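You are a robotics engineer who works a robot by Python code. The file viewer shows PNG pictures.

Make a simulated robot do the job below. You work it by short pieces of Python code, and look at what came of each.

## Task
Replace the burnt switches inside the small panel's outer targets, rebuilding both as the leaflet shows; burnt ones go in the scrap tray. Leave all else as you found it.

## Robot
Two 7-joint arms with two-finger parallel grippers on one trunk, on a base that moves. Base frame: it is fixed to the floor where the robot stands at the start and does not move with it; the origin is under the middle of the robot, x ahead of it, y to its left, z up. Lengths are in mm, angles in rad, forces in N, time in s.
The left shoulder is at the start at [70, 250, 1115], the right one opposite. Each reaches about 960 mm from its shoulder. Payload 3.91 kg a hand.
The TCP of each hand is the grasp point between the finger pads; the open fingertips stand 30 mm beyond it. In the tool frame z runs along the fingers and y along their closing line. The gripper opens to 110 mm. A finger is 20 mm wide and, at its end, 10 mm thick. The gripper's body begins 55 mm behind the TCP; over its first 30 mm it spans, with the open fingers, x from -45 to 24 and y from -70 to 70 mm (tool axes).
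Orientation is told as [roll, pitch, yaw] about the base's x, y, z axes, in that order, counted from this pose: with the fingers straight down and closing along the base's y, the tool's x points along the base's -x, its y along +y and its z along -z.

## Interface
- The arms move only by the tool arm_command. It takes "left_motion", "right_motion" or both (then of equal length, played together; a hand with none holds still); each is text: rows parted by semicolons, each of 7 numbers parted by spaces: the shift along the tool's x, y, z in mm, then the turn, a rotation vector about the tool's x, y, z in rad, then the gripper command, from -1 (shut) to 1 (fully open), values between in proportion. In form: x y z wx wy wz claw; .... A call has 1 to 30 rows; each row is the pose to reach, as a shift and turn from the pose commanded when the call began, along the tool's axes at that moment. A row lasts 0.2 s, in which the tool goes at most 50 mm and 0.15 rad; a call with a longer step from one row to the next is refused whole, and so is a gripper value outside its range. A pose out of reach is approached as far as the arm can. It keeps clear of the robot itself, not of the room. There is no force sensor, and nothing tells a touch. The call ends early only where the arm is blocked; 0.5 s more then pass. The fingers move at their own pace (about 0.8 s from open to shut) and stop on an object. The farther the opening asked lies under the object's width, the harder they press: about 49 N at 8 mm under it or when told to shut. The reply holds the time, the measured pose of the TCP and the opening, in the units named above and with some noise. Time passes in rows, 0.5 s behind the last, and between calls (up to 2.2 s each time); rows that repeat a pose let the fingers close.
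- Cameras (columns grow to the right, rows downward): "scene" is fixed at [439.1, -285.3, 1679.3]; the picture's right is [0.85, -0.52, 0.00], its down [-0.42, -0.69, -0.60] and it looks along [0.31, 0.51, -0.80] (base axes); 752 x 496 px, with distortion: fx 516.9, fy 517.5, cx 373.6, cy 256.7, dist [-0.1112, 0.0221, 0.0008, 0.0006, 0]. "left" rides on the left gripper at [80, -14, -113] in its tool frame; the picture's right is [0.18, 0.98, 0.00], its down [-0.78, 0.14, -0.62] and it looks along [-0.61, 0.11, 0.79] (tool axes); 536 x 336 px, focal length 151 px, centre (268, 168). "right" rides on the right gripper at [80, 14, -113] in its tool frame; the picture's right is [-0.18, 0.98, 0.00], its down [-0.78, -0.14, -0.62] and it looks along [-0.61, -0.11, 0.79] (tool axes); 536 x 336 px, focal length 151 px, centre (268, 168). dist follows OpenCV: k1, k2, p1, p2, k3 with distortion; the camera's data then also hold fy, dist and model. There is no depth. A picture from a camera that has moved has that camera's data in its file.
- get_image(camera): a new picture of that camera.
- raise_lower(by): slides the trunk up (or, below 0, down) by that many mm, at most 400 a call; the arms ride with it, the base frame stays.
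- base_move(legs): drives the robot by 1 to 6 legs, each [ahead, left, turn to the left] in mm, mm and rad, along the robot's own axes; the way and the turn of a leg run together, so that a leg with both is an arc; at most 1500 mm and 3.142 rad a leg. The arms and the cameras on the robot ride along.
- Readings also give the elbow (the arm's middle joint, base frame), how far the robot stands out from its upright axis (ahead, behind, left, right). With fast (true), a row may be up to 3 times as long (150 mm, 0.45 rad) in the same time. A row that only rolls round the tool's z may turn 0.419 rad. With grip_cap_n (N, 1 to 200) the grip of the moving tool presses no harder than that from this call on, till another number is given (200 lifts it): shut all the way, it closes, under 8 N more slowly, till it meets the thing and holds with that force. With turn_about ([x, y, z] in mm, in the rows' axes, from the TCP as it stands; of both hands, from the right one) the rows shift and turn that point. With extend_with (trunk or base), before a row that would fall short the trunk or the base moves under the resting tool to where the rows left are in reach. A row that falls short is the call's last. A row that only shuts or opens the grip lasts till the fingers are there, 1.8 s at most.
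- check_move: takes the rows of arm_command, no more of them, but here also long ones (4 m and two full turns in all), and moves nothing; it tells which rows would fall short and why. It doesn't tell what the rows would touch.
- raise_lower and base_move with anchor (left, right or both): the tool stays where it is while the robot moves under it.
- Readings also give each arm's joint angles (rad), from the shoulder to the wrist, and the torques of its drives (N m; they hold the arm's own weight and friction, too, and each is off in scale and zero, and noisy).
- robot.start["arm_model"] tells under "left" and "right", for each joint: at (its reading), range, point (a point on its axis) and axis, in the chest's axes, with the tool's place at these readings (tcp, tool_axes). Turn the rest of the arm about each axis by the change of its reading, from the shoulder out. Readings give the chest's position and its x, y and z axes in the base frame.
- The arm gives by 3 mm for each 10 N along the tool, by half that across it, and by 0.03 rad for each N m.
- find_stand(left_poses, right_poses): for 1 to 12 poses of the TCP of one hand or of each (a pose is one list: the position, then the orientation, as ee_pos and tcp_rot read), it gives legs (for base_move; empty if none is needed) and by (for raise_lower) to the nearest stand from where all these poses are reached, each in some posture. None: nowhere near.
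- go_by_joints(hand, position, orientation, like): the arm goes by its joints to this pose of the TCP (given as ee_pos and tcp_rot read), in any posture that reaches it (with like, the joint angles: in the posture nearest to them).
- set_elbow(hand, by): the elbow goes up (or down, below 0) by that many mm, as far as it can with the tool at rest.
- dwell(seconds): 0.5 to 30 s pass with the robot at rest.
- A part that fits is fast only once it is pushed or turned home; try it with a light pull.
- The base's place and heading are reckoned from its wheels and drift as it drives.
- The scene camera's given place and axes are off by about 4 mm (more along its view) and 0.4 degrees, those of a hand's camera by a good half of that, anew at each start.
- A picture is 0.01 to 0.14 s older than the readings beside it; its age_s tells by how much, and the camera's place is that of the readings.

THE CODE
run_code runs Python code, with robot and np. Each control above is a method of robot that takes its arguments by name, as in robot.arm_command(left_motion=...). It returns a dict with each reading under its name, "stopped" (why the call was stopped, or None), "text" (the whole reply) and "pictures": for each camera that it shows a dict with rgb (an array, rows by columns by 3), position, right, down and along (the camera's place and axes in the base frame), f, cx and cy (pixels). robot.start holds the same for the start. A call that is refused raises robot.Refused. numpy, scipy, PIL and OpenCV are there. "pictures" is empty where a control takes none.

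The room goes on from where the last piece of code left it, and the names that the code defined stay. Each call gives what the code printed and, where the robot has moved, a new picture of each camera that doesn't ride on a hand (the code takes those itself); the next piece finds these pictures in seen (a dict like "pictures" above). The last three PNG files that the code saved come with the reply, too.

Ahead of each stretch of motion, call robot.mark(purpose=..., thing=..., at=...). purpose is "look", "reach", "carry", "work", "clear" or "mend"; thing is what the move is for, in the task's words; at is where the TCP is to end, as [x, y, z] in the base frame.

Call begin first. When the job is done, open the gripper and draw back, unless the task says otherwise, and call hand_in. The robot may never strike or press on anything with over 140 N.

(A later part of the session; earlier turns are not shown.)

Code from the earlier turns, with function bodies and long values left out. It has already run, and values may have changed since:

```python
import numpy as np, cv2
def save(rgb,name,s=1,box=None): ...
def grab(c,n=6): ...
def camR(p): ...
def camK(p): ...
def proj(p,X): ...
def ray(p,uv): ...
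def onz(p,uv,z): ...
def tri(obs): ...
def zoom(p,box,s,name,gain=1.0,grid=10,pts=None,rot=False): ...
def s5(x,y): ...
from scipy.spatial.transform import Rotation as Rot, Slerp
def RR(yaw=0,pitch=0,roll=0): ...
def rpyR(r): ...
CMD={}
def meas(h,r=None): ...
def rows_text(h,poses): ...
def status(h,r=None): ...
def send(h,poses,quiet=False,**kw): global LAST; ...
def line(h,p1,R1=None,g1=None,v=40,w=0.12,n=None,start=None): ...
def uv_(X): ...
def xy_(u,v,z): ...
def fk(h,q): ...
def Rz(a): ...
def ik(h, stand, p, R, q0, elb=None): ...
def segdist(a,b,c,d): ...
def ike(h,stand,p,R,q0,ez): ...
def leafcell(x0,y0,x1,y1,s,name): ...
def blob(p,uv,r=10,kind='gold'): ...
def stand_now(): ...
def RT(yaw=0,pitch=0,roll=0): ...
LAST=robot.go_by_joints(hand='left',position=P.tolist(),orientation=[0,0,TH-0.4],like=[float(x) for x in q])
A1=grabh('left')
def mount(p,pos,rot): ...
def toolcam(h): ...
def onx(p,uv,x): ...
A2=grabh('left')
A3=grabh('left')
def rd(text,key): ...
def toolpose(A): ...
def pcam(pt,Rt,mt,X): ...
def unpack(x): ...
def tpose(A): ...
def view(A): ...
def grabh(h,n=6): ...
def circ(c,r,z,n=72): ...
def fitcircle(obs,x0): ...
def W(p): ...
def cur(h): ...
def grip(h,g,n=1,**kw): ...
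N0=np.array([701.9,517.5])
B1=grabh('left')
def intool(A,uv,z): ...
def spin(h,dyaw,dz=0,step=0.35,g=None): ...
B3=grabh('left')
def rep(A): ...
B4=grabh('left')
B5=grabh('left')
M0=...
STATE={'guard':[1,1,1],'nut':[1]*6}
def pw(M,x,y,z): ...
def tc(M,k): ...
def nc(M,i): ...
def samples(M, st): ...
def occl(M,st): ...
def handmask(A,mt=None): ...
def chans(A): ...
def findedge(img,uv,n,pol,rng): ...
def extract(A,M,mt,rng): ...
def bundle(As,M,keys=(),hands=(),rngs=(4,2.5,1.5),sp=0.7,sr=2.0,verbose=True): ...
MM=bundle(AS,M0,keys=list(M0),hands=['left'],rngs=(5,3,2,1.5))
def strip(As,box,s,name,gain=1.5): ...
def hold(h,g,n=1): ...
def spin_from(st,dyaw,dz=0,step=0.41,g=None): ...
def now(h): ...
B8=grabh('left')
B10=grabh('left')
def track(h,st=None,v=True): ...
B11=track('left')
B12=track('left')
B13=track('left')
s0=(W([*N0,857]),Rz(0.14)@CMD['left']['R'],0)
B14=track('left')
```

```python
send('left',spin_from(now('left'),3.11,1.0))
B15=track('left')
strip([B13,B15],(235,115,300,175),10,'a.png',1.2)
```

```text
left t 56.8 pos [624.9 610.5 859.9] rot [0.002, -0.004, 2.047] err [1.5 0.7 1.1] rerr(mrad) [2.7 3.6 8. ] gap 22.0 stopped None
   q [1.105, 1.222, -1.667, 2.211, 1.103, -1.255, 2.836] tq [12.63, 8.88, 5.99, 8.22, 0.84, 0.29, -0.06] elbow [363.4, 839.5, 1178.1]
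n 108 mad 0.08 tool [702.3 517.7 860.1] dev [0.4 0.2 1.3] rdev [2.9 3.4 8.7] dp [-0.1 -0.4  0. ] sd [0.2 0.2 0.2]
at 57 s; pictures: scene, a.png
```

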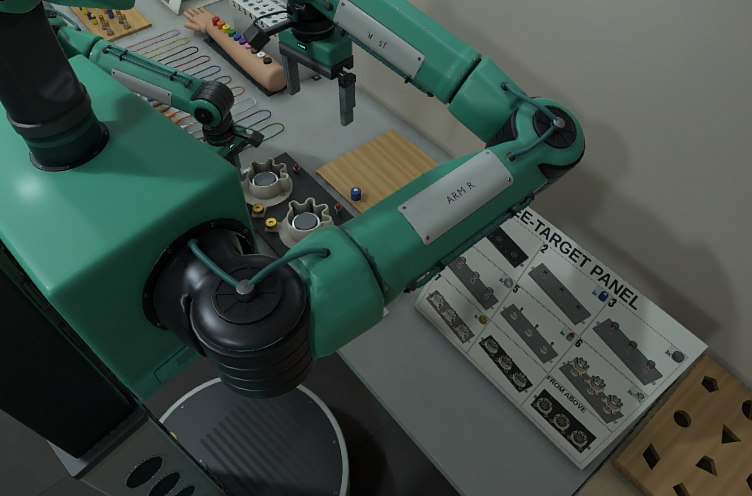

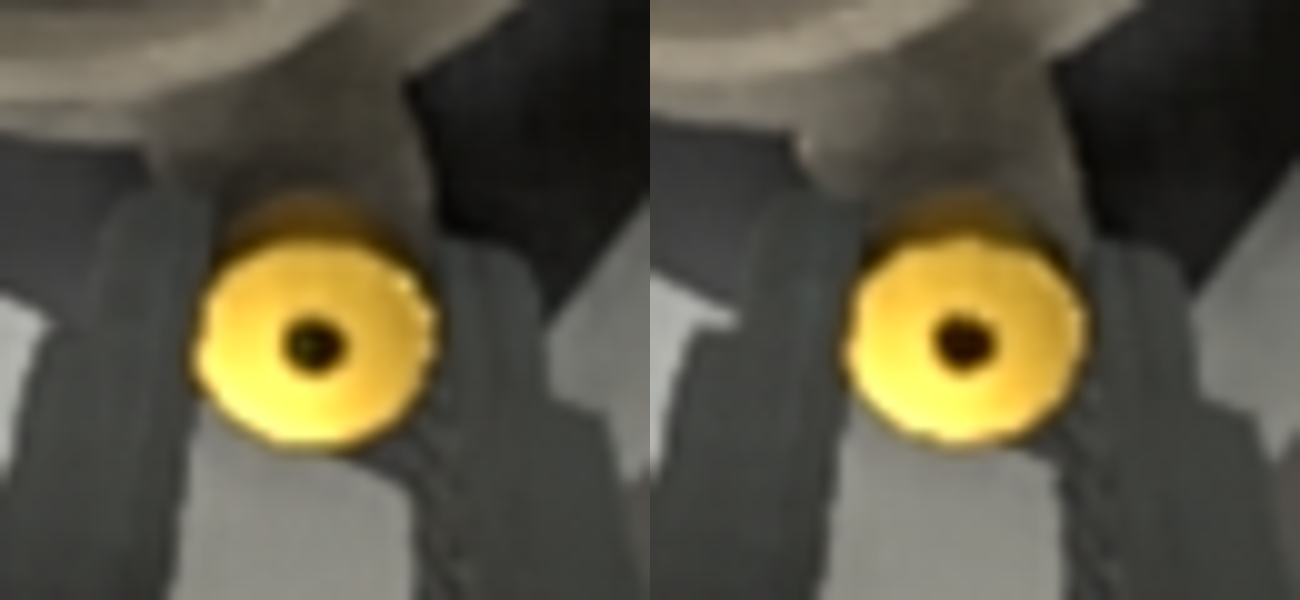

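```python
YAW={'left':1.9,'right':0.148}
print(Rot.from_matrix(CMD['left']['R']@RT(1.9).T).as_rotvec())
def rounded(pts,rad):
    pts=[np.array(p,float) for p in pts];out=[pts[0]]
    for i in range(1,len(pts)-1):
        a,b,c=pts[i-1],pts[i],pts[i+1];r=rad[i-1] if hasattr(rad,'__len__') else rad
        r1,r2=r if hasattr(r,'__len__') else (r,r)
        la,lc=np.linalg.norm(a-b),np.linalg.norm(c-b)
        A_=b+(a-b)/la*min(r1,la*(1 if i==1 else .5));C_=b+(c-b)/lc*min(r2,lc*(1 if i==len(pts)-2 else .5))
        for t in np.linspace(0,1,15): out.append((1-t)**2*A_+2*t*(1-t)*b+t*t*C_)
    out.append(pts[-1]);out=np.array(out)
    s=np.r_[0,np.cumsum(np.linalg.norm(np.diff(out,axis=0),axis=1))]
    return out,s
def plan(h,pts,yaw1=None,g1=None,rad=30,v=42,w=0.14,d0=0,d1=0,gd=None,tilt=None):
    # pts in table frame; yaw changes between d0 mm after the start and d1 mm before the end
    P,s=rounded([cur(h)]+list(pts),rad);Ltot=s[-1];y0=YAW[h];yaw1=y0 if yaw1 is None else yaw1
    g0=CMD[h]['g'];g1=g0 if g1 is None else g1
    T0=Rot.from_matrix(CMD[h]['R']@RT(y0).T).as_rotvec();T1=np.zeros(3) if tilt is None else np.array(tilt)
    ss=np.linspace(0,Ltot,400);fr=np.clip((ss-d0)/max(Ltot-d0-d1,1e-6),0,1);fr=0.6*fr+0.4*(3*fr**2-2*fr**3)
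    vv=np.minimum(v,np.sqrt(64+2*14*np.minimum(ss,Ltot-ss)));ds=Ltot/399
    dt=np.maximum(ds/vv[1:],np.abs(np.diff(fr))*(abs(yaw1-y0)+np.linalg.norm(T1-T0))/w);T=np.r_[0,np.cumsum(dt)];n=max(1,int(np.ceil(T[-1])))
    out=[];gd=gd or (d0,Ltot*0.8)
    for i in range(1,n+1):
        si=np.interp(T[-1]*i/n,T,ss);f=np.interp(si,ss,fr);p=[np.interp(si,s,P[:,k]) for k in range(3)]
        gf=1 if i==n else np.clip((si-gd[0])/max(gd[1]-gd[0],1e-6),0,1)
        out.append((W(p),Rot.from_rotvec(T0+f*(T1-T0)).as_matrix()@RT(y0+f*(yaw1-y0)),g0+(g1-g0)*gf))
    return out,yaw1
def go(h,pts,yaw1=None,g1=None,quiet=False,send_kw={},**kw):
    rows,y=plan(h,pts,yaw1,g1,**kw)
    fast=kw.get('w',0.14)>0.149
    k=dict(send_kw)
    if fast: k['fast']=True
    assert len(rows)<=30,len(rows)
    r=send(h,rows,quiet=quiet,**k);YAW[h]=y;return r
PK0=np.array([905.,415.])
robot.mark(purpose='carry',thing='left target, outer nut',at=W([*PK0,840]).tolist())
go('left',[(*N0,925),(*PK0,925),(*PK0,868)],yaw1=-0.6,rad=[(30,40),(50,40)],w=0.28,d0=30,d1=10)
STATE['nut'][0]=0
C1=track('left')
zoom(C1,(0,0,536,336),3,'a.png',1.2,grid=20,pts=C1['ex']['E'])
```

```text
[ 0.  0. -0.]
left t 59.6 pos [839.4 533.3 867. ] rot [0.004, 0.002, -0.458] err [ 0.6 -3.1 -1. ] rerr(mrad) [4.5 0.  3. ] gap 22.0 stopped None
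   q [1.321, 0.686, -1.719, 1.693, 1.326, -1.295, 0.312] tq [26.63, 4.29, 7.94, 2.87, 0.04, 0.16, -0.04] elbow [564.6, 764.9, 1165.2]
n 170 mad 0.09 tool [902.6 413.  865.7] dev [-2.4 -2.  -2.3] rdev [7.1 0.5 5. ] dp [-2.1  0.5 -1.5] sd [0.1 0.2 0.2]
at 60 s; pictures: scene, a.png
```

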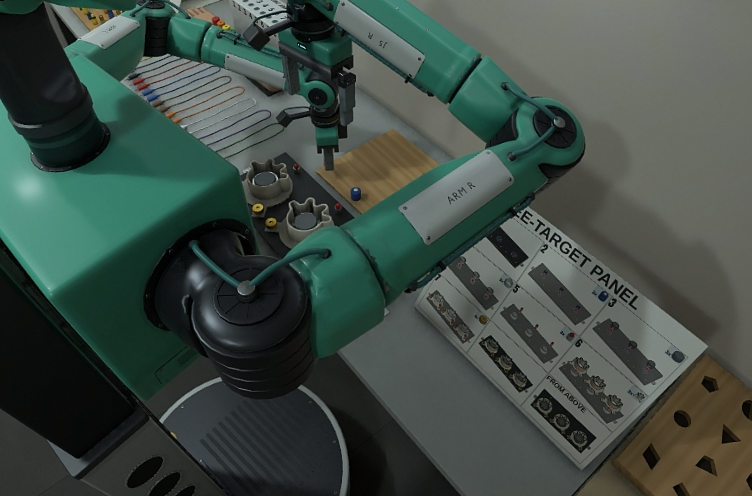

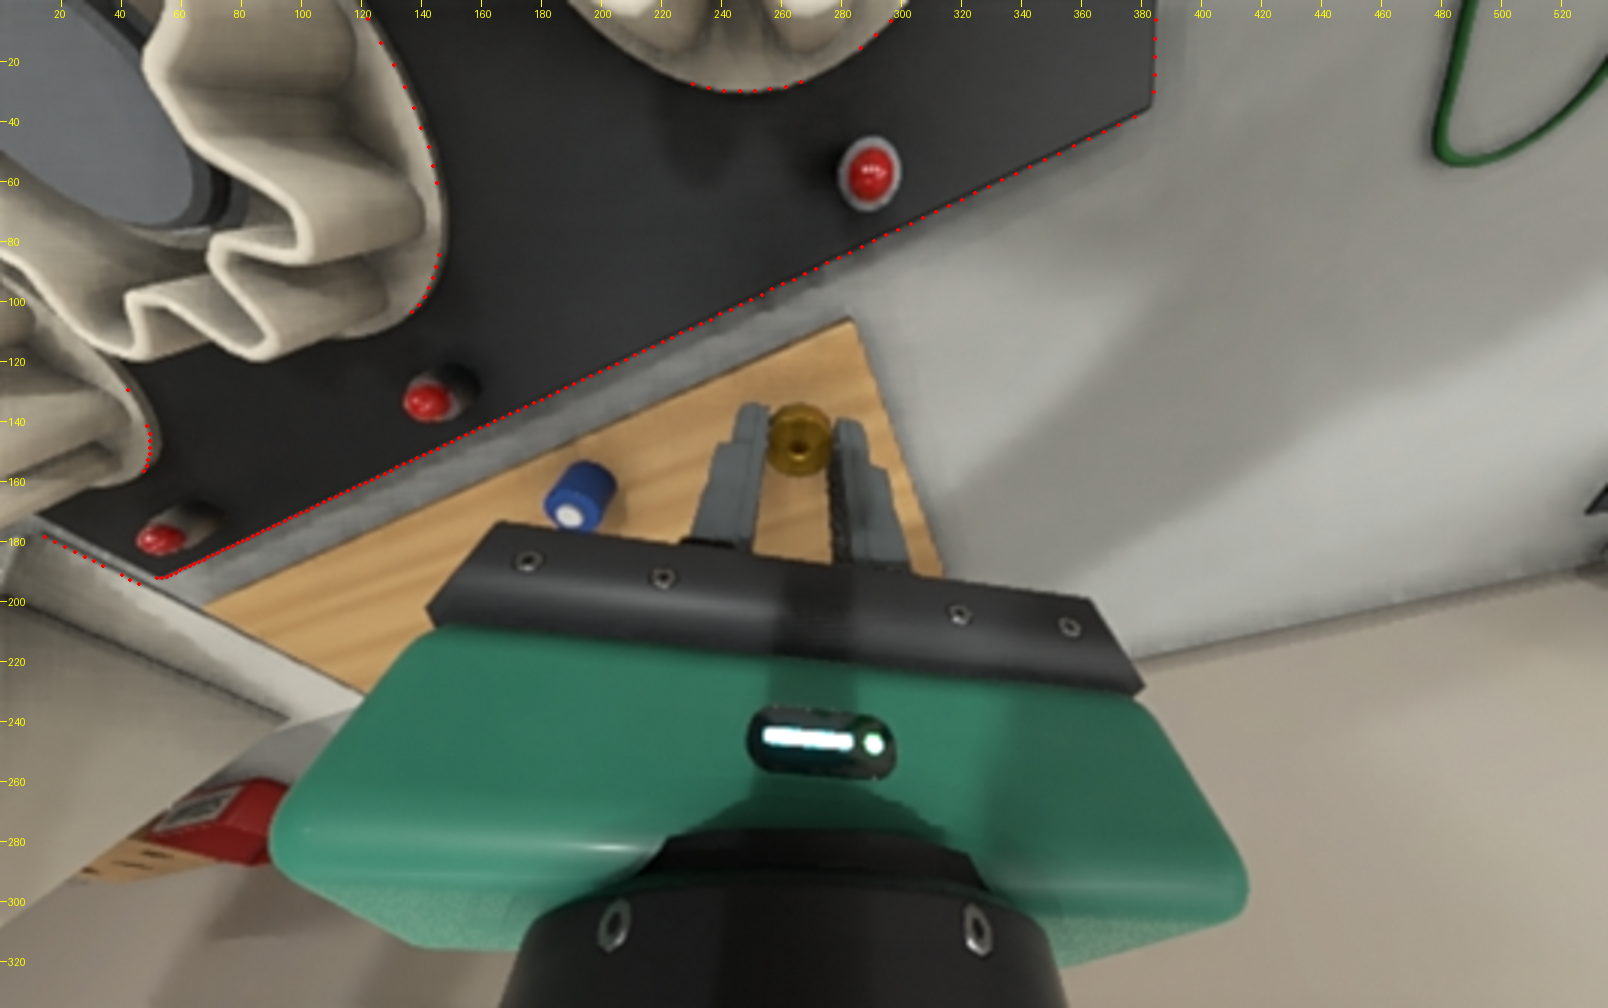

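```python
AS=[A1,A2,A3,B1,B3,B4,B5,B8,B15,C1]
MM=bundle(AS,MM,keys=list(M0),hands=['left'],rngs=(2.5,1.5),sp=0.6,sr=1.5)
print('board corner',tri([(view(C1),(283,105.8)),(view(A2),(357,153.3))]))
for z in (803,806,809): print(z,onz(view(C1),[(283,105.8),(313,190),(67,202)],z),onz(view(A2),[(357,153.3),(338.5,189),(400,155)],z))
zoom(C1,(20,240,110,300),12,'a.png',1.8)
# rectify the label
Vv=view(C1)
g=np.mgrid[0:300,0:800];X=np.stack([np.full(g[0].shape,1052.),-180-g[1]*0.25,860-g[0]*0.25],-1).reshape(-1,3)
uv=proj(Vv,X).reshape(300,800,2).astype(np.float32)
save(np.clip(cv2.remap(C1['rgb'].astype(np.float32),uv[...,0],uv[...,1],cv2.INTER_CUBIC)*2,0,255),'b.png',1.5)
```

```text
mount [ 0.9  2.3 -0.5 -0.9 -7.5 -2.5]
{'uc': np.float64(755.66), 'vc': np.float64(296.58), 'psi': np.float64(-0.0082), 'P': np.float64(165.29), 'nu': np.float64(55.21), 'front': np.float64(-83.67), 'back': np.float64(103.81), 'hl': np.float64(244.64), 'zt': np.float64(798.04), 'zp': np.float64(812.75), 'zf': np.float64(817.59), 'rf': np.float64(60.9), 'rn': np.float64(11.57), 'zn': np.float64(832.15), 'znb': np.float64(823.25), 'tw': np.float64(13.93), 'te': np.float64(91.86)}
n 493 mad 0.22 tool [694.7 516.1 990. ] dev [-0.3  0.1 -0. ] rdev [-3.5 -1.5  2.6] dp [-0.2  0.2  0.1] sd [0.4 0.3 0.4]
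n 239 mad 0.10 tool [696.2 517.3 950.3] dev [-0.8  0.3  0.3] rdev [3.1 2.1 5. ] dp [ 0.6  0.2 -0.2] sd [0.3 0.3 0.4]
n 393 mad 0.16 tool [696.5 516.8 903.9] dev [-0.5 -0.2 -1.1] rdev [-4.6  1.3  0.9] dp [ 0.4 -0.2  0.2] sd [0.3 0.3 0.3]
n 166 mad 0.10 tool [700.2 517.1 850. ] dev [-1.7 -0.4  1. ] rdev [-2.6  3.  -0.3] dp [-0.4 -0.1  0. ] sd [0.3 0.3 0.3]
n 142 mad 0.06 tool [701.9 516.7 849.7] dev [-0.  -0.8  0.7] rdev [2.9 0.4 0.6] dp [-0.5  0.2  0.1] sd [0.3 0.3 0.3]
n 226 mad 0.14 tool [703.4 517.  851. ] dev [ 1.5 -0.5 -1.5] rdev [-0.7 -2.7  3.9] dp [0.  0.3 0.8] sd [0.3 0.3 0.4]
n 103 mad 0.09 tool [702.5 518.4 850.9] dev [ 0.6  0.9 -2.1] rdev [2.5 0.6 1.7] dp [ 1.  -0.1 -0.2] sd [0.3 0.3 0.3]
n 57 mad 0.12 tool [702.2 516.  851.5] dev [ 0.4 -1.5 -2.4] rdev [-5.4 -4.5  4.3] dp [-0.4 -0.4  0.2] sd [0.3 0.3 0.6]
n 107 mad 0.09 tool [702.5 517.9 860.1] dev [0.6 0.4 1.3] rdev [3.  2.9 8. ] dp [ 0.1 -0.2  0.1] sd [0.3 0.3 0.3]
n 171 mad 0.09 tool [904.1 412.6 866. ] dev [-0.9 -2.4 -2. ] rdev [ 5.7 -0.3  4.5] dp [-0.6  0.1 -1.1] sd [0.5 0.5 0.3]
board corner (array([882.9, 443.7, 804.9]), [array([0.2, 0.1]), array([-0.2,  0.1])])
803 [[ 883.2  443.5  803. ]
 [1032.   442.5  803. ]
 [ 882.7   32.3  803. ]] [[884.6 442.7 803. ]
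 [882.8 338.5 803. ]
 [974.4 443.8 803. ]]
806 [[ 882.3  443.6  806. ]
 [1028.6  442.6  806. ]
 [ 881.8   39.4  806. ]] [[882.4 444.5 806. ]
 [880.6 341.5 806. ]
 [971.1 445.6 806. ]]
809 [[ 881.4  443.7  809. ]
 [1025.1  442.7  809. ]
 [ 880.9   46.4  809. ]] [[880.2 446.3 809. ]
 [878.5 344.5 809. ]
 [967.9 447.4 809. ]]
at 60 s; pictures: a.png, b.png
```

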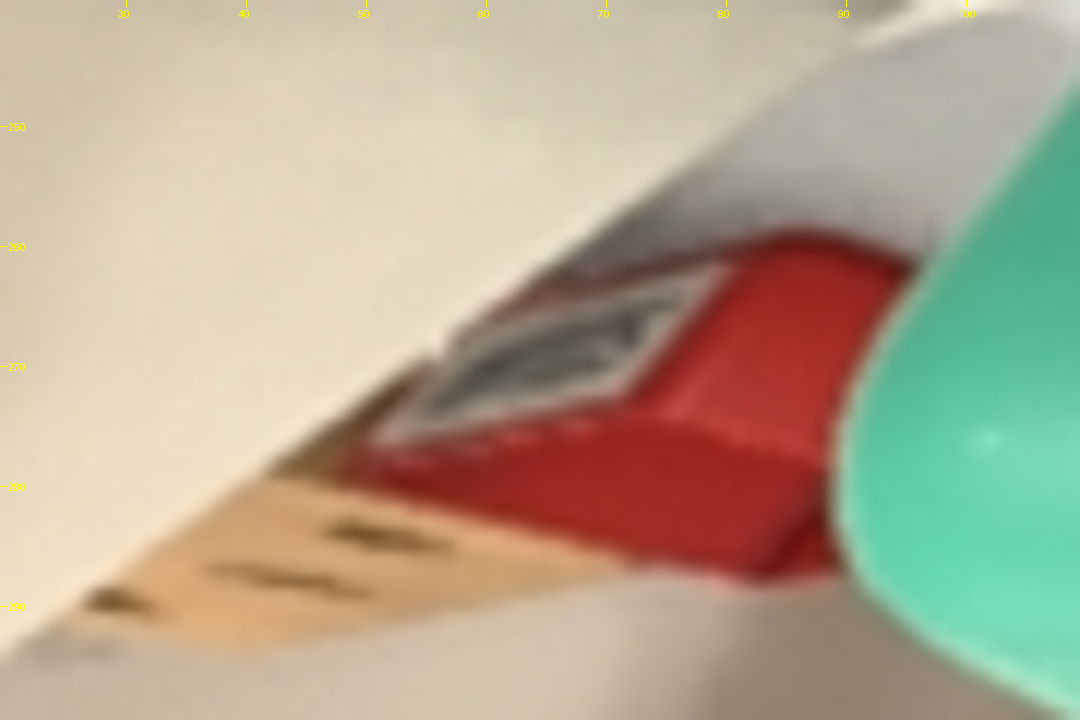

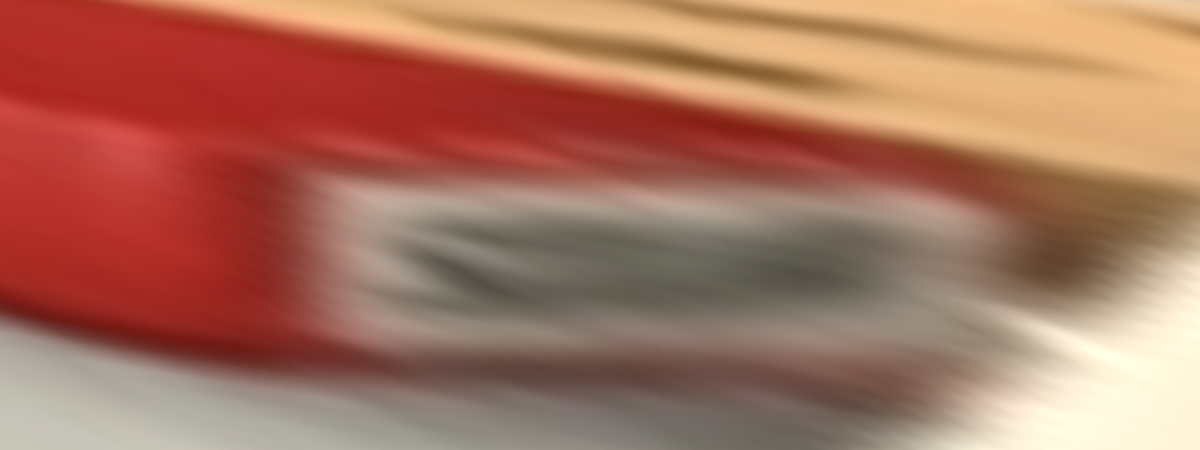

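```python
go('left',[(*PK0,838)],v=14)
C2=track('left')
strip([B15,C1,C2],(235,115,300,175),8,'a.png',1.2)
```

```text
left t 60.6 pos [839.7 535.8 844.1] rot [0.003, 0.0, -0.458] err [ 0.9 -0.6  6.1] rerr(mrad) [ 2.7 -1.3  3. ] gap 22.0 stopped None
   q [1.293, 0.668, -1.744, 1.651, 1.307, -1.25, 0.298] tq [21.99, 3.39, 5.71, 1.97, -0.3, 0.75, 0.0] elbow [567.9, 758.6, 1156.8]
n 156 mad 0.06 tool [905.  414.2 842.1] dev [ 0.1 -0.8  4.1] rdev [ 4.2 -2.1  3.6] dp [-0.7  0.2 -1.5] sd [0.1 0.2 0.2]
at 61 s; pictures: scene, a.png
```

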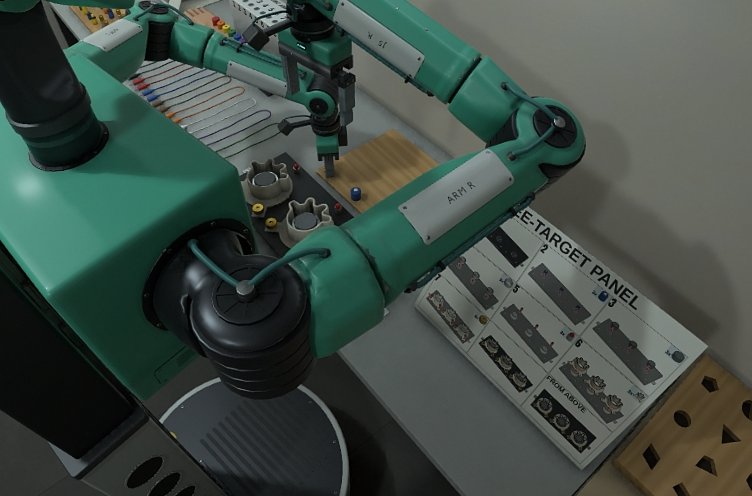

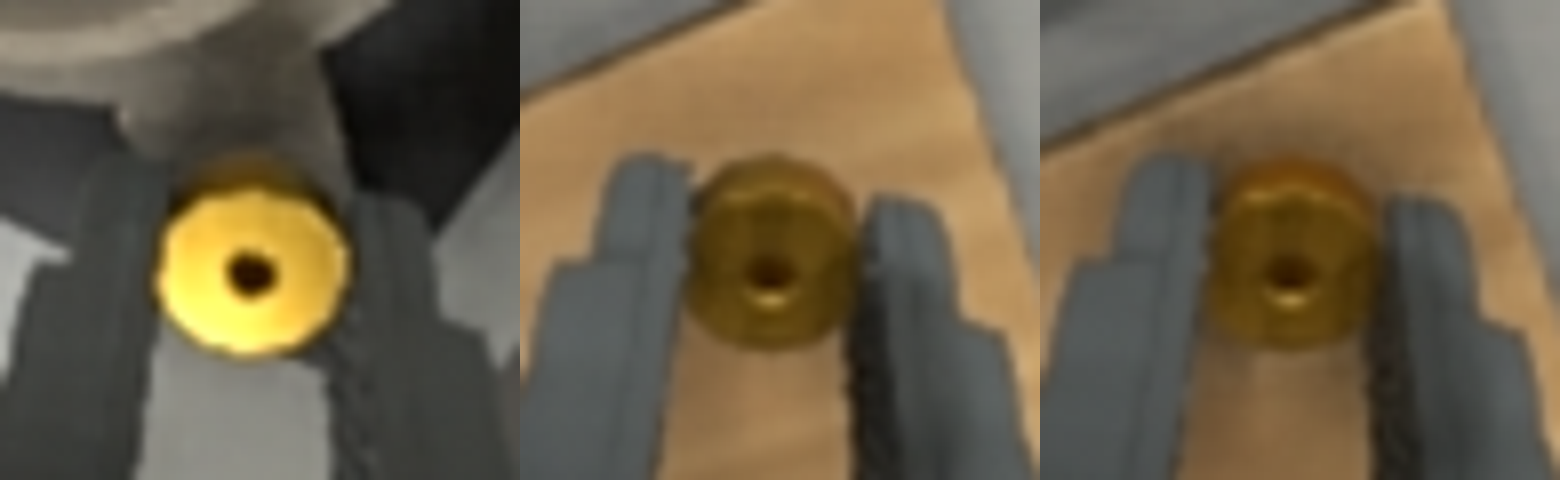

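```python
robot.mark(purpose='clear',thing='left target, outer nut',at=W([*PK0,900]).tolist())
send('left',[(W([*PK0,842]),CMD['left']['R'],0),(W([*PK0,842]),CMD['left']['R'],32),(W([*PK0,842]),CMD['left']['R'],32)],quiet=True)
C3=track('left')
N1=nc(MM,1);print(N1,nc(MM,0))
robot.mark(purpose='reach',thing='left target, inner nut',at=W([*N1,849]).tolist())
go('left',[(*PK0,925),(*N1,925),(*N1,872)],yaw1=-4.15,rad=[(50,40),(30,40)],w=0.3,d0=20,d1=10)
C4=track('left')
zoom(C3,(200,80,340,200),5,'a.png',1.4)
zoom(C4,(170,60,370,200),6,'b.png',1.4,pts=C4['ex']['E'])
```

```text
n 158 mad 0.06 tool [904.5 414.5 840.8] dev [-0.5 -0.5 -1.2] rdev [ 1.1 -1.8  3.2] dp [-0.4  0.1 -1.2] sd [0.1 0.2 0.2]
[701.4 407.1] [702.3 517.5]
left t 65.0 pos [638.3 499.5 872. ] rot [0.004, 0.003, 2.27] err [ 0.1 -0.9  0. ] rerr(mrad) [-4.9  1.1 -2.2] gap 32.2 stopped None
   q [1.464, 0.894, -2.082, 2.288, 1.101, -1.18, -2.791] tq [18.05, 3.64, 5.55, 6.01, -0.2, 0.24, 0.07] elbow [501.4, 810.1, 1215.0]
n 203 mad 0.13 tool [701.  405.9 873.1] dev [-0.4 -1.2  1.1] rdev [-4.1 -0.8  1.6] dp [-0.2 -0.3  0.9] sd [0.2 0.1 0.2]
at 65 s; pictures: scene, a.png, b.png
```

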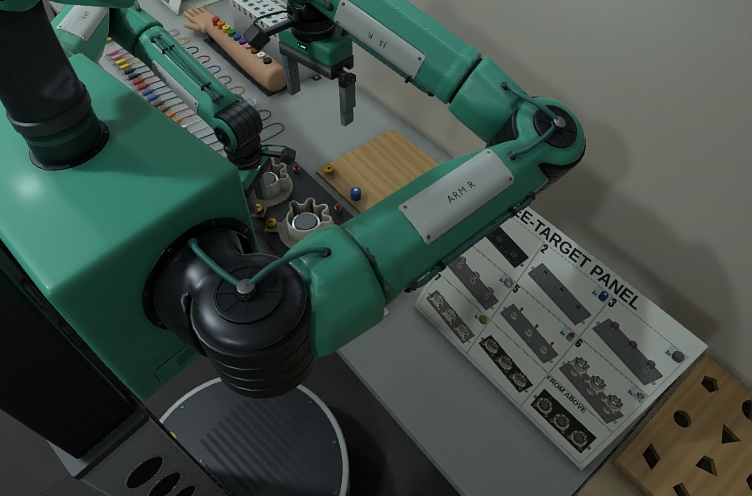

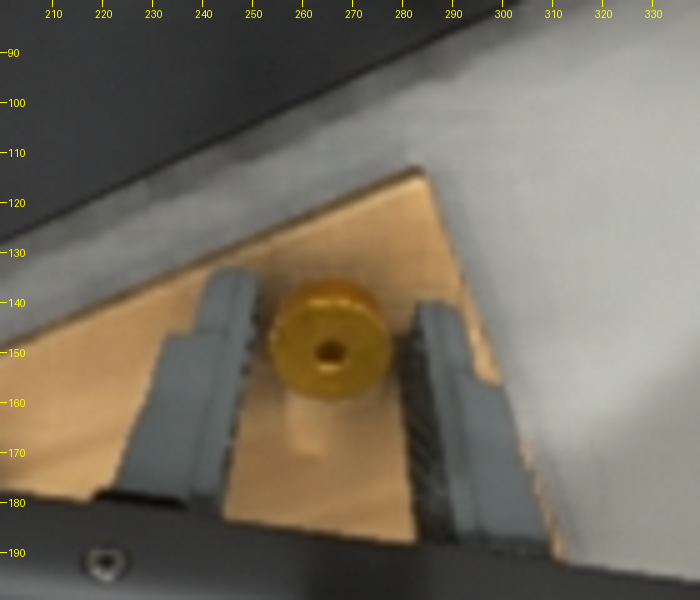

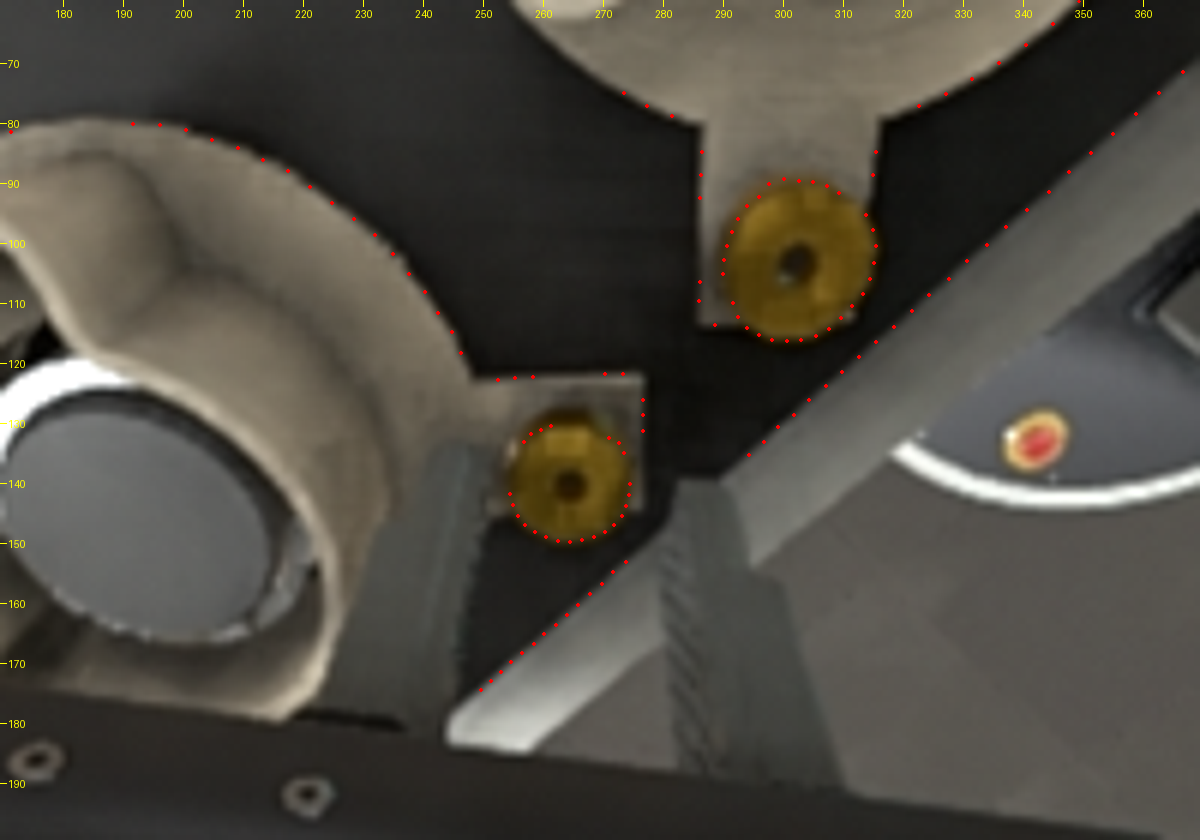

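```python
def turn(h,dyaw,dz=0,lift=0,quiet=True,step=0.41,g=None):
    st=now(h);rows=[];rest=dyaw
    if lift:
        d=0.14*np.sign(dyaw);st=(st[0]+np.array([0,0,lift]),Rz(d)@st[1],st[2]);rows=[st];rest-=d
    r=send(h,rows+spin_from(st,rest,dz,step,g),quiet=quiet);YAW[h]+=dyaw;return r
def unscrew(i,N,sw=5.7):
    STATE['nut'][i]=2
    robot.mark(purpose='work',thing='nut of the target, unscrew',at=W([*N,858]).tolist())
    for k in range(4):
        if k:
            grip('left',32,quiet=True);turn('left',-sw)
        grip('left',0,quiet=True)
        turn('left',sw,1.0 if k<3 else 2.0,lift=0 if k<3 else 4.0,quiet=False)
        if LAST['stopped']: return
    return track('left')
go('left',[(*N1,849)],v=14,quiet=True)
C5=track('left')
C6=unscrew(1,N1)
strip([C5,C6],(235,115,300,175),10,'a.png',1.2)
```

```text
n 180 mad 0.14 tool [700.  405.  849.5] dev [-1.3 -2.1  0.5] rdev [-4.3 -1.2  4. ] dp [ 0.7 -1.7  0.3] sd [0.1 0.1 0.2]
left t 69.7 pos [639.6 501.7 851.2] rot [0.002, 0.004, 1.695] err [1.4 1.3 1.2] rerr(mrad) [-4.2  1.5  6. ] gap 22.1 stopped None
   q [0.703, 0.93, -1.258, 2.255, 0.932, -1.562, 2.653] tq [13.01, 8.89, 4.95, 10.48, 1.28, 0.68, 0.04] elbow [410.3, 791.5, 1054.4]
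left t 77.4 pos [638.3 500.8 851.8] rot [0.002, -0.001, 1.691] err [0.1 0.4 0.8] rerr(mrad) [0.8 2.1 2. ] gap 22.0 stopped None
   q [0.709, 0.929, -1.26, 2.255, 0.932, -1.566, 2.653] tq [13.55, 10.15, 5.64, 9.19, 0.57, 0.45, 0.05] elbow [410.5, 793.3, 1060.0]
left t 85.2 pos [638.6 500.5 852.8] rot [0.001, 0.0, 1.686] err [0.4 0.1 0.8] rerr(mrad) [-0.1  1.  -3. ] gap 22.1 stopped None
   q [0.712, 0.929, -1.26, 2.26, 0.935, -1.569, 2.653] tq [12.71, 9.04, 5.1, 10.37, 1.36, 1.01, 0.04] elbow [413.1, 790.8, 1058.5]
left t 93.4 pos [637.9 502.2 859. ] rot [0.0, 0.002, 1.685] err [-0.3  1.8  1. ] rerr(mrad) [-2.  -0.2 -4. ] gap 22.1 stopped None
   q [0.731, 0.937, -1.272, 2.267, 0.949, -1.564, 2.658] tq [15.2, 12.37, 5.75, 8.21, -0.14, 0.31, -0.01] elbow [410.7, 796.0, 1065.8]
n 143 mad 0.13 tool [701.6 407.1 859. ] dev [0.2 0.  1. ] rdev [-2.  -2.4 -1.2] dp [ 0.3 -1.2 -0.2] sd [0.1 0.1 0.2]
at 93 s; pictures: scene, a.png
```

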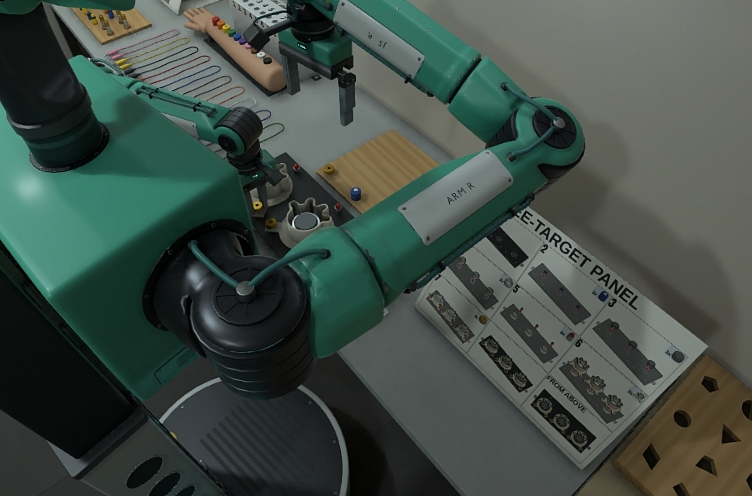

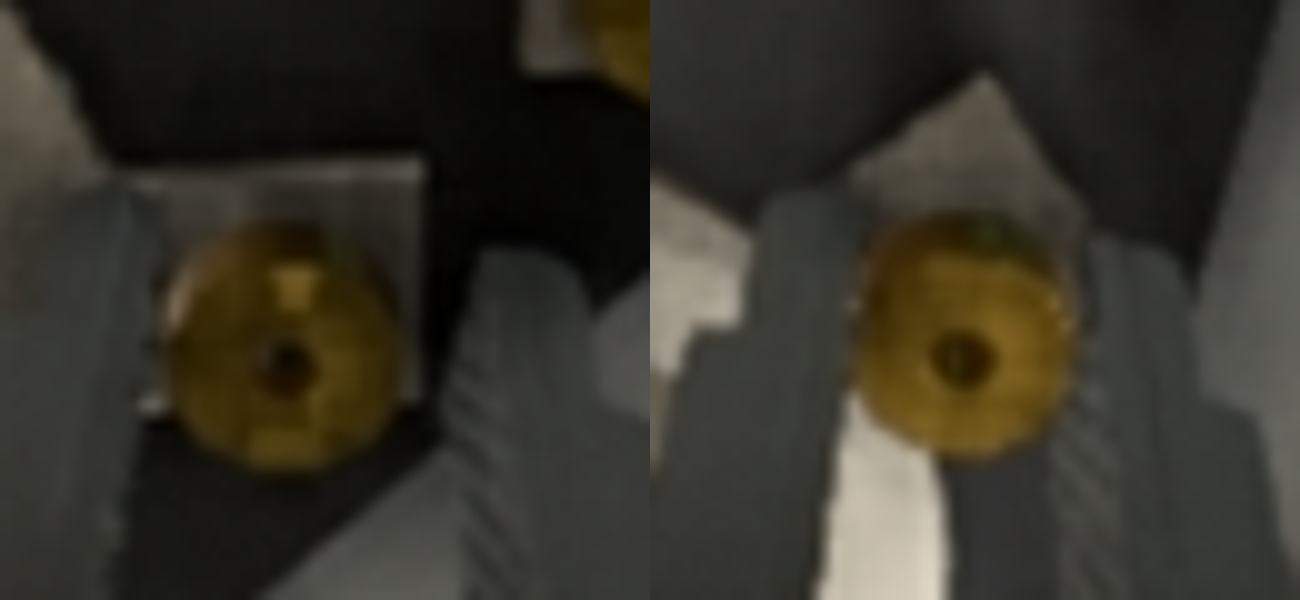

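```python
PK1=np.array([945.,415.])
robot.mark(purpose='carry',thing='left target, inner nut',at=W([*PK1,841]).tolist())
rows,y=plan('left',[(*N1,925),(*PK1,925),(*PK1,840.5)],yaw1=-0.6,rad=[(30,40),(50,50)],w=0.28,d0=30,d1=40)
send('left',rows,fast=True);YAW['left']=y
STATE['nut'][1]=0
D1=track('left')
strip([C6,D1],(235,115,300,175),8,'a.png',1.2)
```

```text
left t 96.3 pos [877.4 542.2 843.7] rot [-0.002, 0.0, -0.46] err [-1.   0.3  3.2] rerr(mrad) [-1.8  0.9  1. ] gap 22.1 stopped None
   q [1.1, 0.609, -1.422, 1.52, 1.19, -1.424, 0.162] tq [27.39, 5.53, 7.98, 4.74, -0.13, 0.24, -0.03] elbow [567.3, 738.9, 1094.9]
n 121 mad 0.10 tool [943.2 415.1 843. ] dev [-1.8  0.2  2.5] rdev [-2.1  0.8  1.9] dp [-0.6 -0.  -0.4] sd [0.1 0.6 0.7]
at 96 s; pictures: scene, a.png
```

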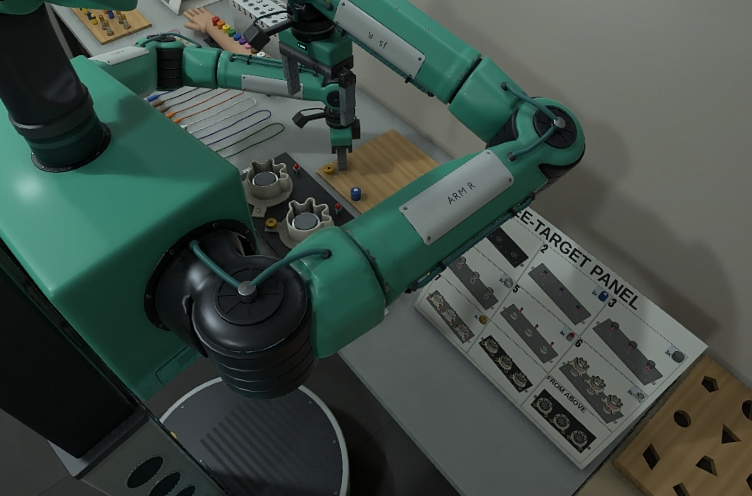

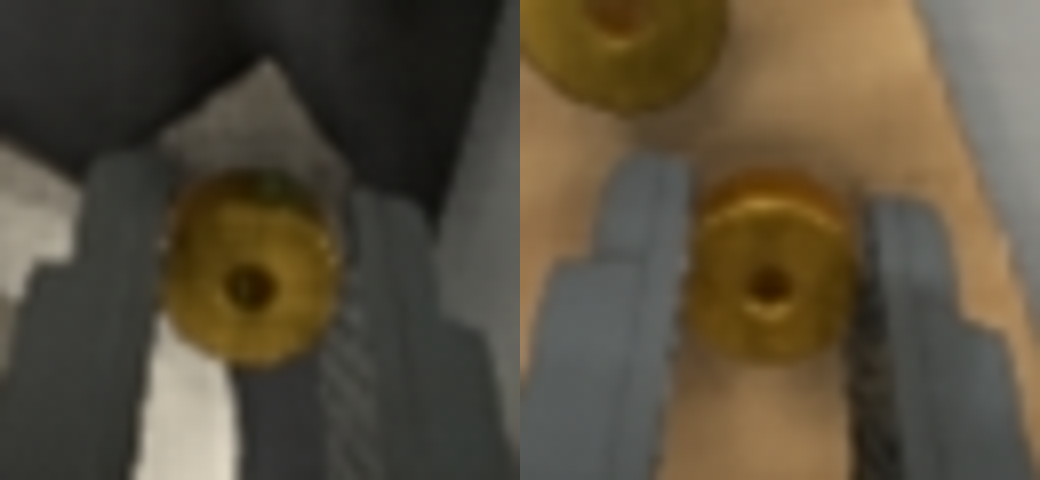

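```python
def release(h,z,g,n=2):
    p=cur(h).copy()
    rows=[]
    if z is not None: p[2]=z;rows=[(W(p),CMD[h]['R'],CMD[h]['g'])]
    return send(h,rows+[(W(p),CMD[h]['R'],g)],quiet=True)
robot.mark(purpose='clear',thing='left target, inner nut',at=W([*PK1,900]).tolist())
release('left',843,34)
D2=track('left')
T0=tc(MM,0);G0=T0+np.array([0,9.]);print(T0)
robot.mark(purpose='reach',thing='left target, guard',at=W([*G0,862]).tolist())
go('left',[(*PK1,930),(*G0,930),(*G0,905)],yaw1=-0.008,g1=110,rad=[(50,40),(25,40)],d0=25,d1=10)
D3=track('left')
zoom(D3,(150,40,390,200),6,'b.png',1.3,pts=np.r_[proj(view(D3),circ(T0,39.5,860,36)),proj(view(D3),circ(T0,57.5,860,72))])
```

```text
n 121 mad 0.08 tool [944.8 415.3 845.9] dev [-0.2  0.3  2.9] rdev [-4.1  1.4  2.4] dp [ 0.4 -0.4  0.2] sd [0.1 0.5 0.4]
[757.  461.9]
left t 99.2 pos [683.  571.9 904. ] rot [-0.003, 0.004, 0.127] err [-1.5  0.7 -1. ] rerr(mrad) [-3.5  3.6 -4. ] gap 109.5 stopped None
   q [0.99, 1.056, -1.351, 2.166, 1.176, -1.487, 0.937] tq [17.47, 10.6, 6.82, 5.92, -0.02, 0.07, -0.01] elbow [411.9, 824.7, 1132.2]
n 331 mad 0.18 tool [755.8 472.1 904.6] dev [-1.2  1.2 -0.4] rdev [-5.4  1.6 -4.3] dp [0.6 0.  0.1] sd [0.1 0.1 0.2]
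at 99 s; pictures: scene, b.png
```

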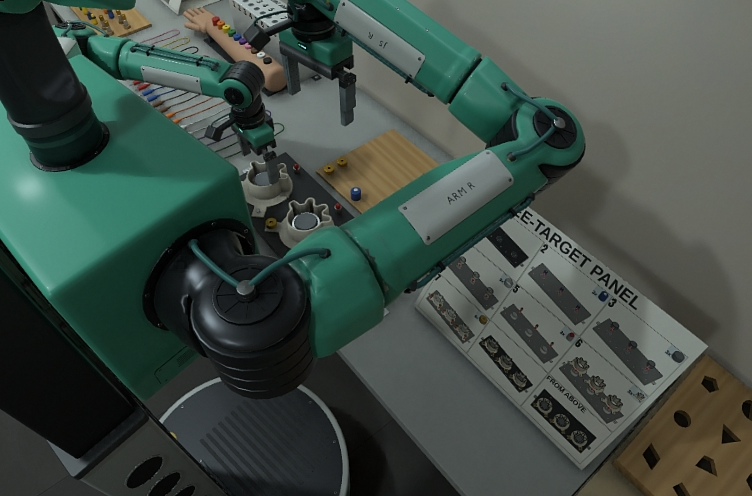

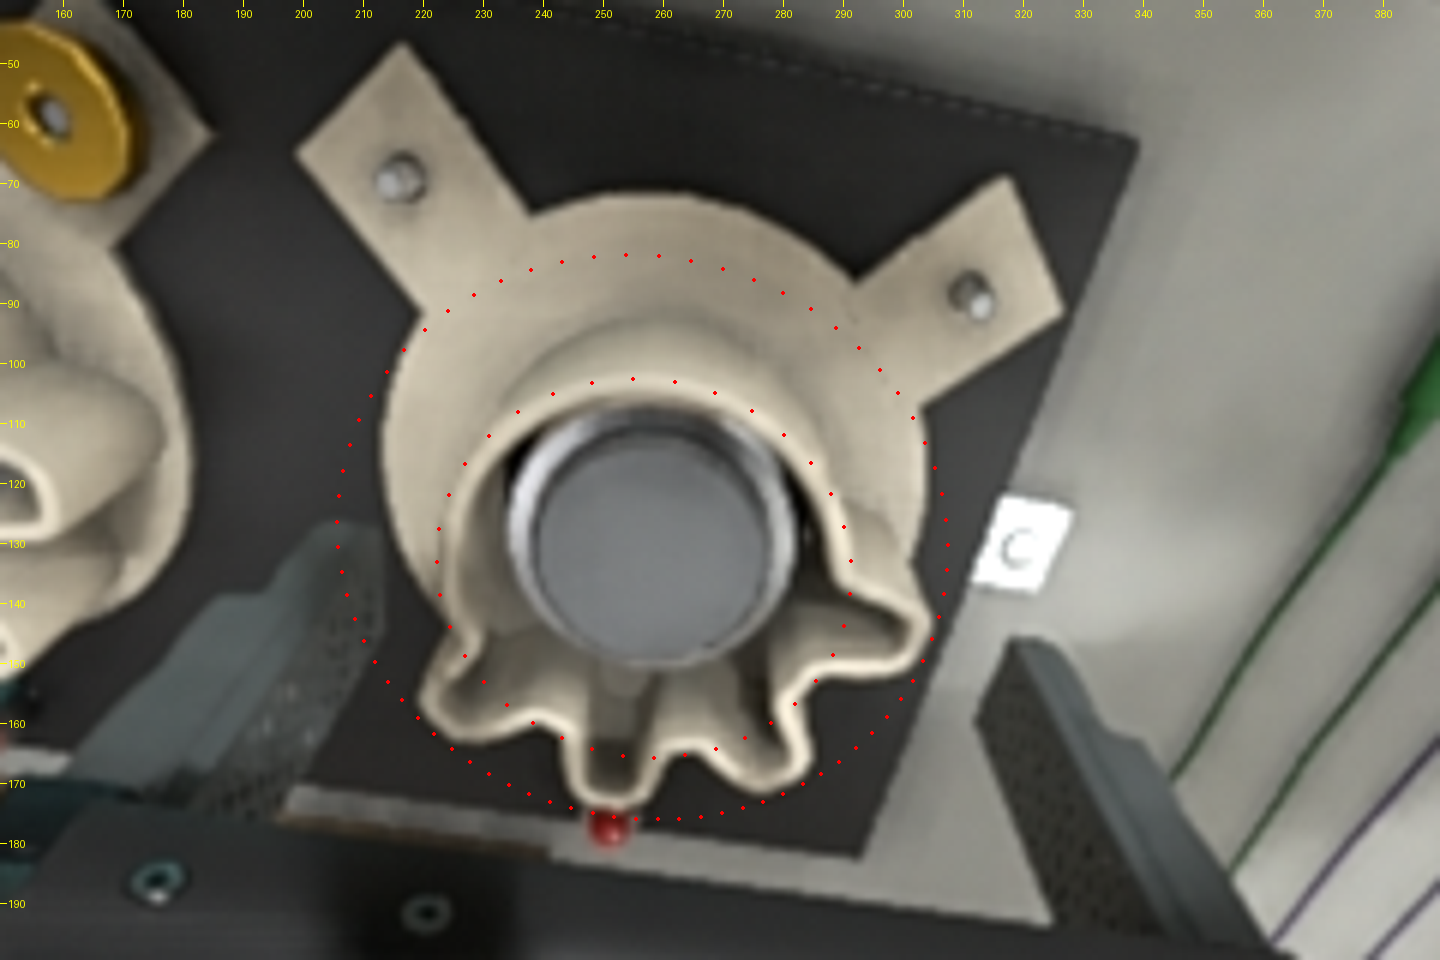

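```python
go('left',[(G0[0]+0.7,G0[1]-0.7,860)],v=22,quiet=True)
D4=track('left')
grip('left',0)
STATE['guard'][0]=0
D5=track('left')
robot.mark(purpose='carry',thing='left target, guard',at=W([1010,310,857]).tolist())
go('left',[(*cur('left')[:2],867)],v=8)
D6=track('left')
zoom(D5,(120,20,420,200),4,'a.png',1.3)
zoom(D6,(120,20,420,200),4,'b.png',1.3)
```

```text
n 196 mad 0.27 tool [757.  470.9 858.9] dev [-0.7  0.8 -1.2] rdev [-3.5  3.4 -4.8] dp [-0.7 -0.   0.2] sd [0.1 0.1 0.2]
left t 101.2 pos [685.1 572.5 859.4] rot [-0.001, 0.002, 0.127] err [-0.2  1.9 -0.6] rerr(mrad) [-1.2  1.9 -4. ] gap 96.5 stopped None
   q [0.92, 1.026, -1.384, 2.103, 1.093, -1.419, 0.923] tq [17.48, 12.28, 6.99, 6.45, -0.23, 0.1, 0.03] elbow [414.8, 817.1, 1117.7]
n 121 mad 0.15 tool [757.8 471.4 858.9] dev [ 0.1  1.2 -1.1] rdev [-0.8  1.3 -6.9] dp [ 0.4 -0.6 -0.1] sd [0.1 0.2 0.2]
left t 101.9 pos [685.3 571.7 865.4] rot [0.002, 0.001, 0.129] err [ 0.   1.1 -1.6] rerr(mrad) [ 1.9  1.3 -2. ] gap 96.5 stopped None
   q [0.93, 1.028, -1.377, 2.112, 1.103, -1.433, 0.925] tq [18.85, 11.7, 7.28, 6.2, -0.32, 0.06, 0.0] elbow [413.4, 818.2, 1118.8]
n 136 mad 0.22 tool [758.5 470.4 866.5] dev [ 0.8  0.3 -0.5] rdev [ 1.   1.3 -6.6] dp [ 0.7 -0.6  0.8] sd [0.1 0.2 0.2]
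at 102 s; pictures: scene, a.png, b.png
```

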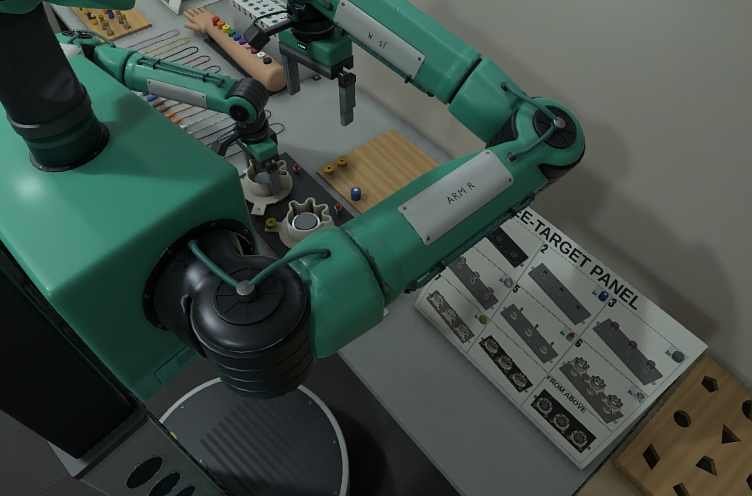

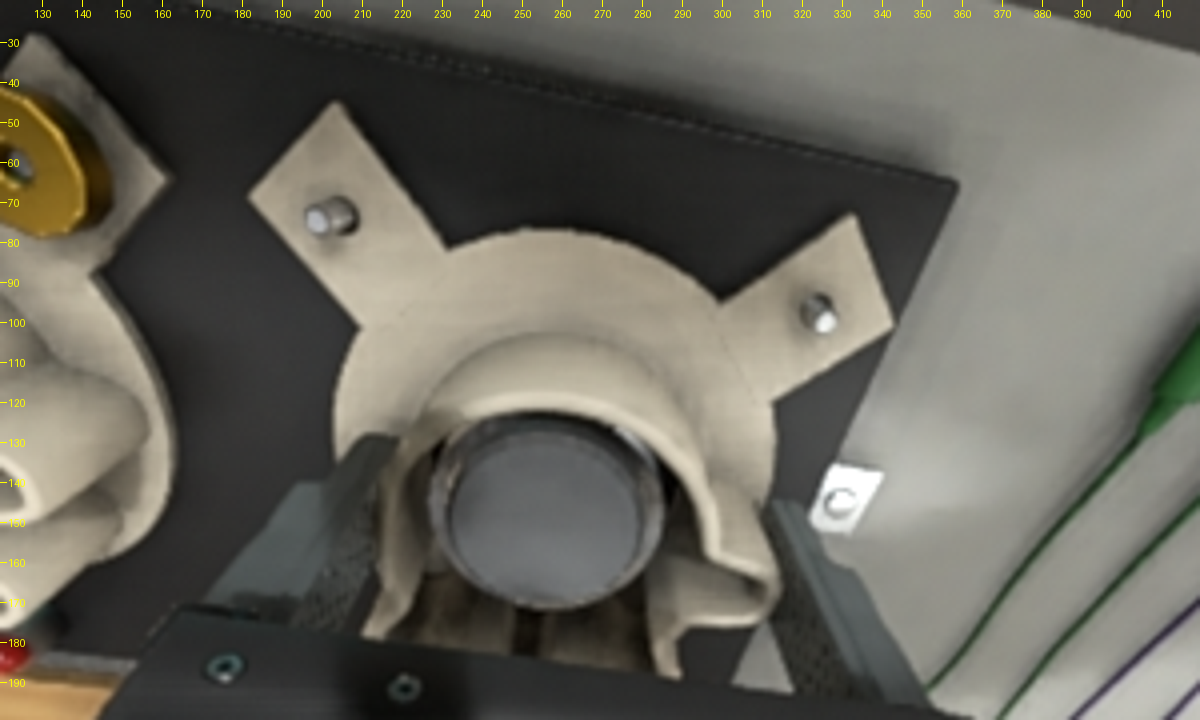

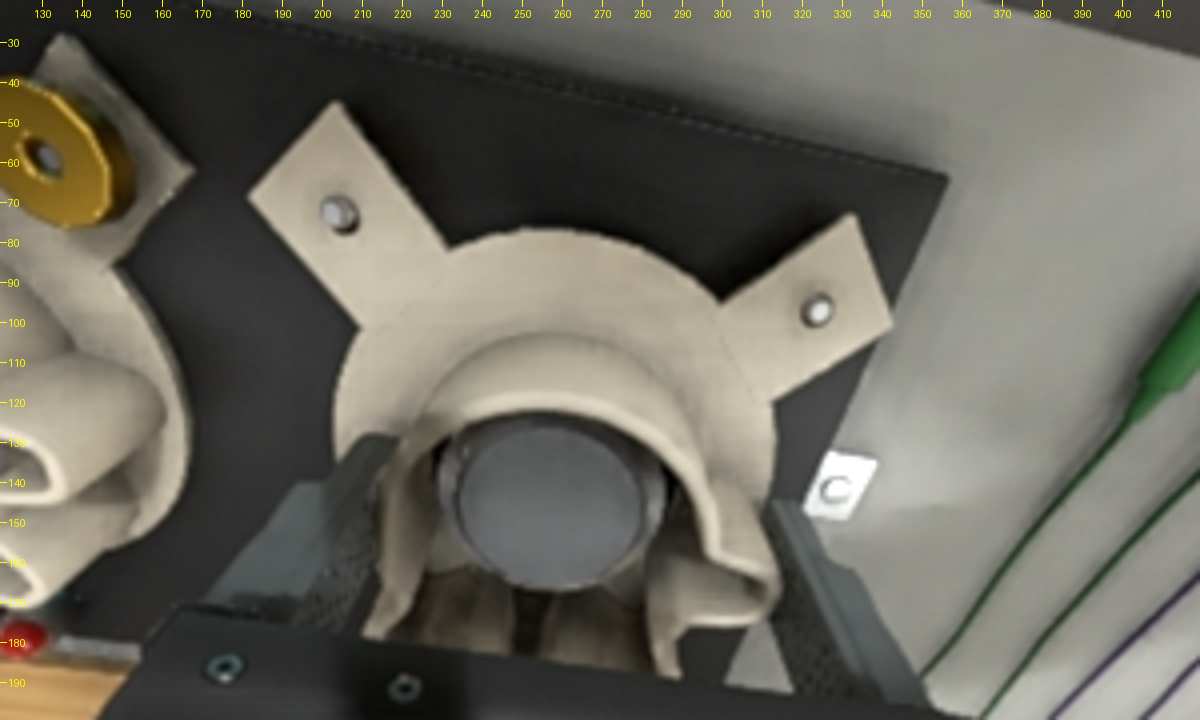

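```python
PG=np.array([1010.,309.])
c=cur('left')
go('left',[(c[0],c[1],935),(*PG,935),(*PG,866)],rad=[(30,40),(45,50)])
go('left',[(*PG,854.5)],v=8)
D7=grabh('left');rep(D7)
zoom(D7,(0,0,536,220),3,'a.png',1.2,grid=20)
```

```text
left t 105.3 pos [956.7 448.2 863.8] rot [0.002, 0.001, 0.129] err [-0.7  2.2 -2.2] rerr(mrad) [ 1.9  1.3 -2. ] gap 96.5 stopped None
   q [1.147, 0.312, -1.377, 1.257, 1.166, -1.497, 0.759] tq [31.16, 2.47, 7.73, 5.5, 0.05, 0.24, 0.01] elbow [643.3, 647.5, 1094.8]
left t 106.1 pos [958.  447.5 854.8] rot [0.001, 0.003, 0.128] err [0.6 1.5 0.3] rerr(mrad) [ 0.6  3.1 -3. ] gap 96.5 stopped None
   q [1.133, 0.307, -1.381, 1.239, 1.159, -1.482, 0.749] tq [31.31, 1.04, 7.56, 5.53, -0.17, 0.3, 0.09] elbow [644.7, 645.5, 1085.9]
   tool [1009.4  310.2  854.6] dev [-0.6  1.2  0.1] rdev [-0.7  3.9 -3.4]
at 106 s; pictures: scene, a.png
```

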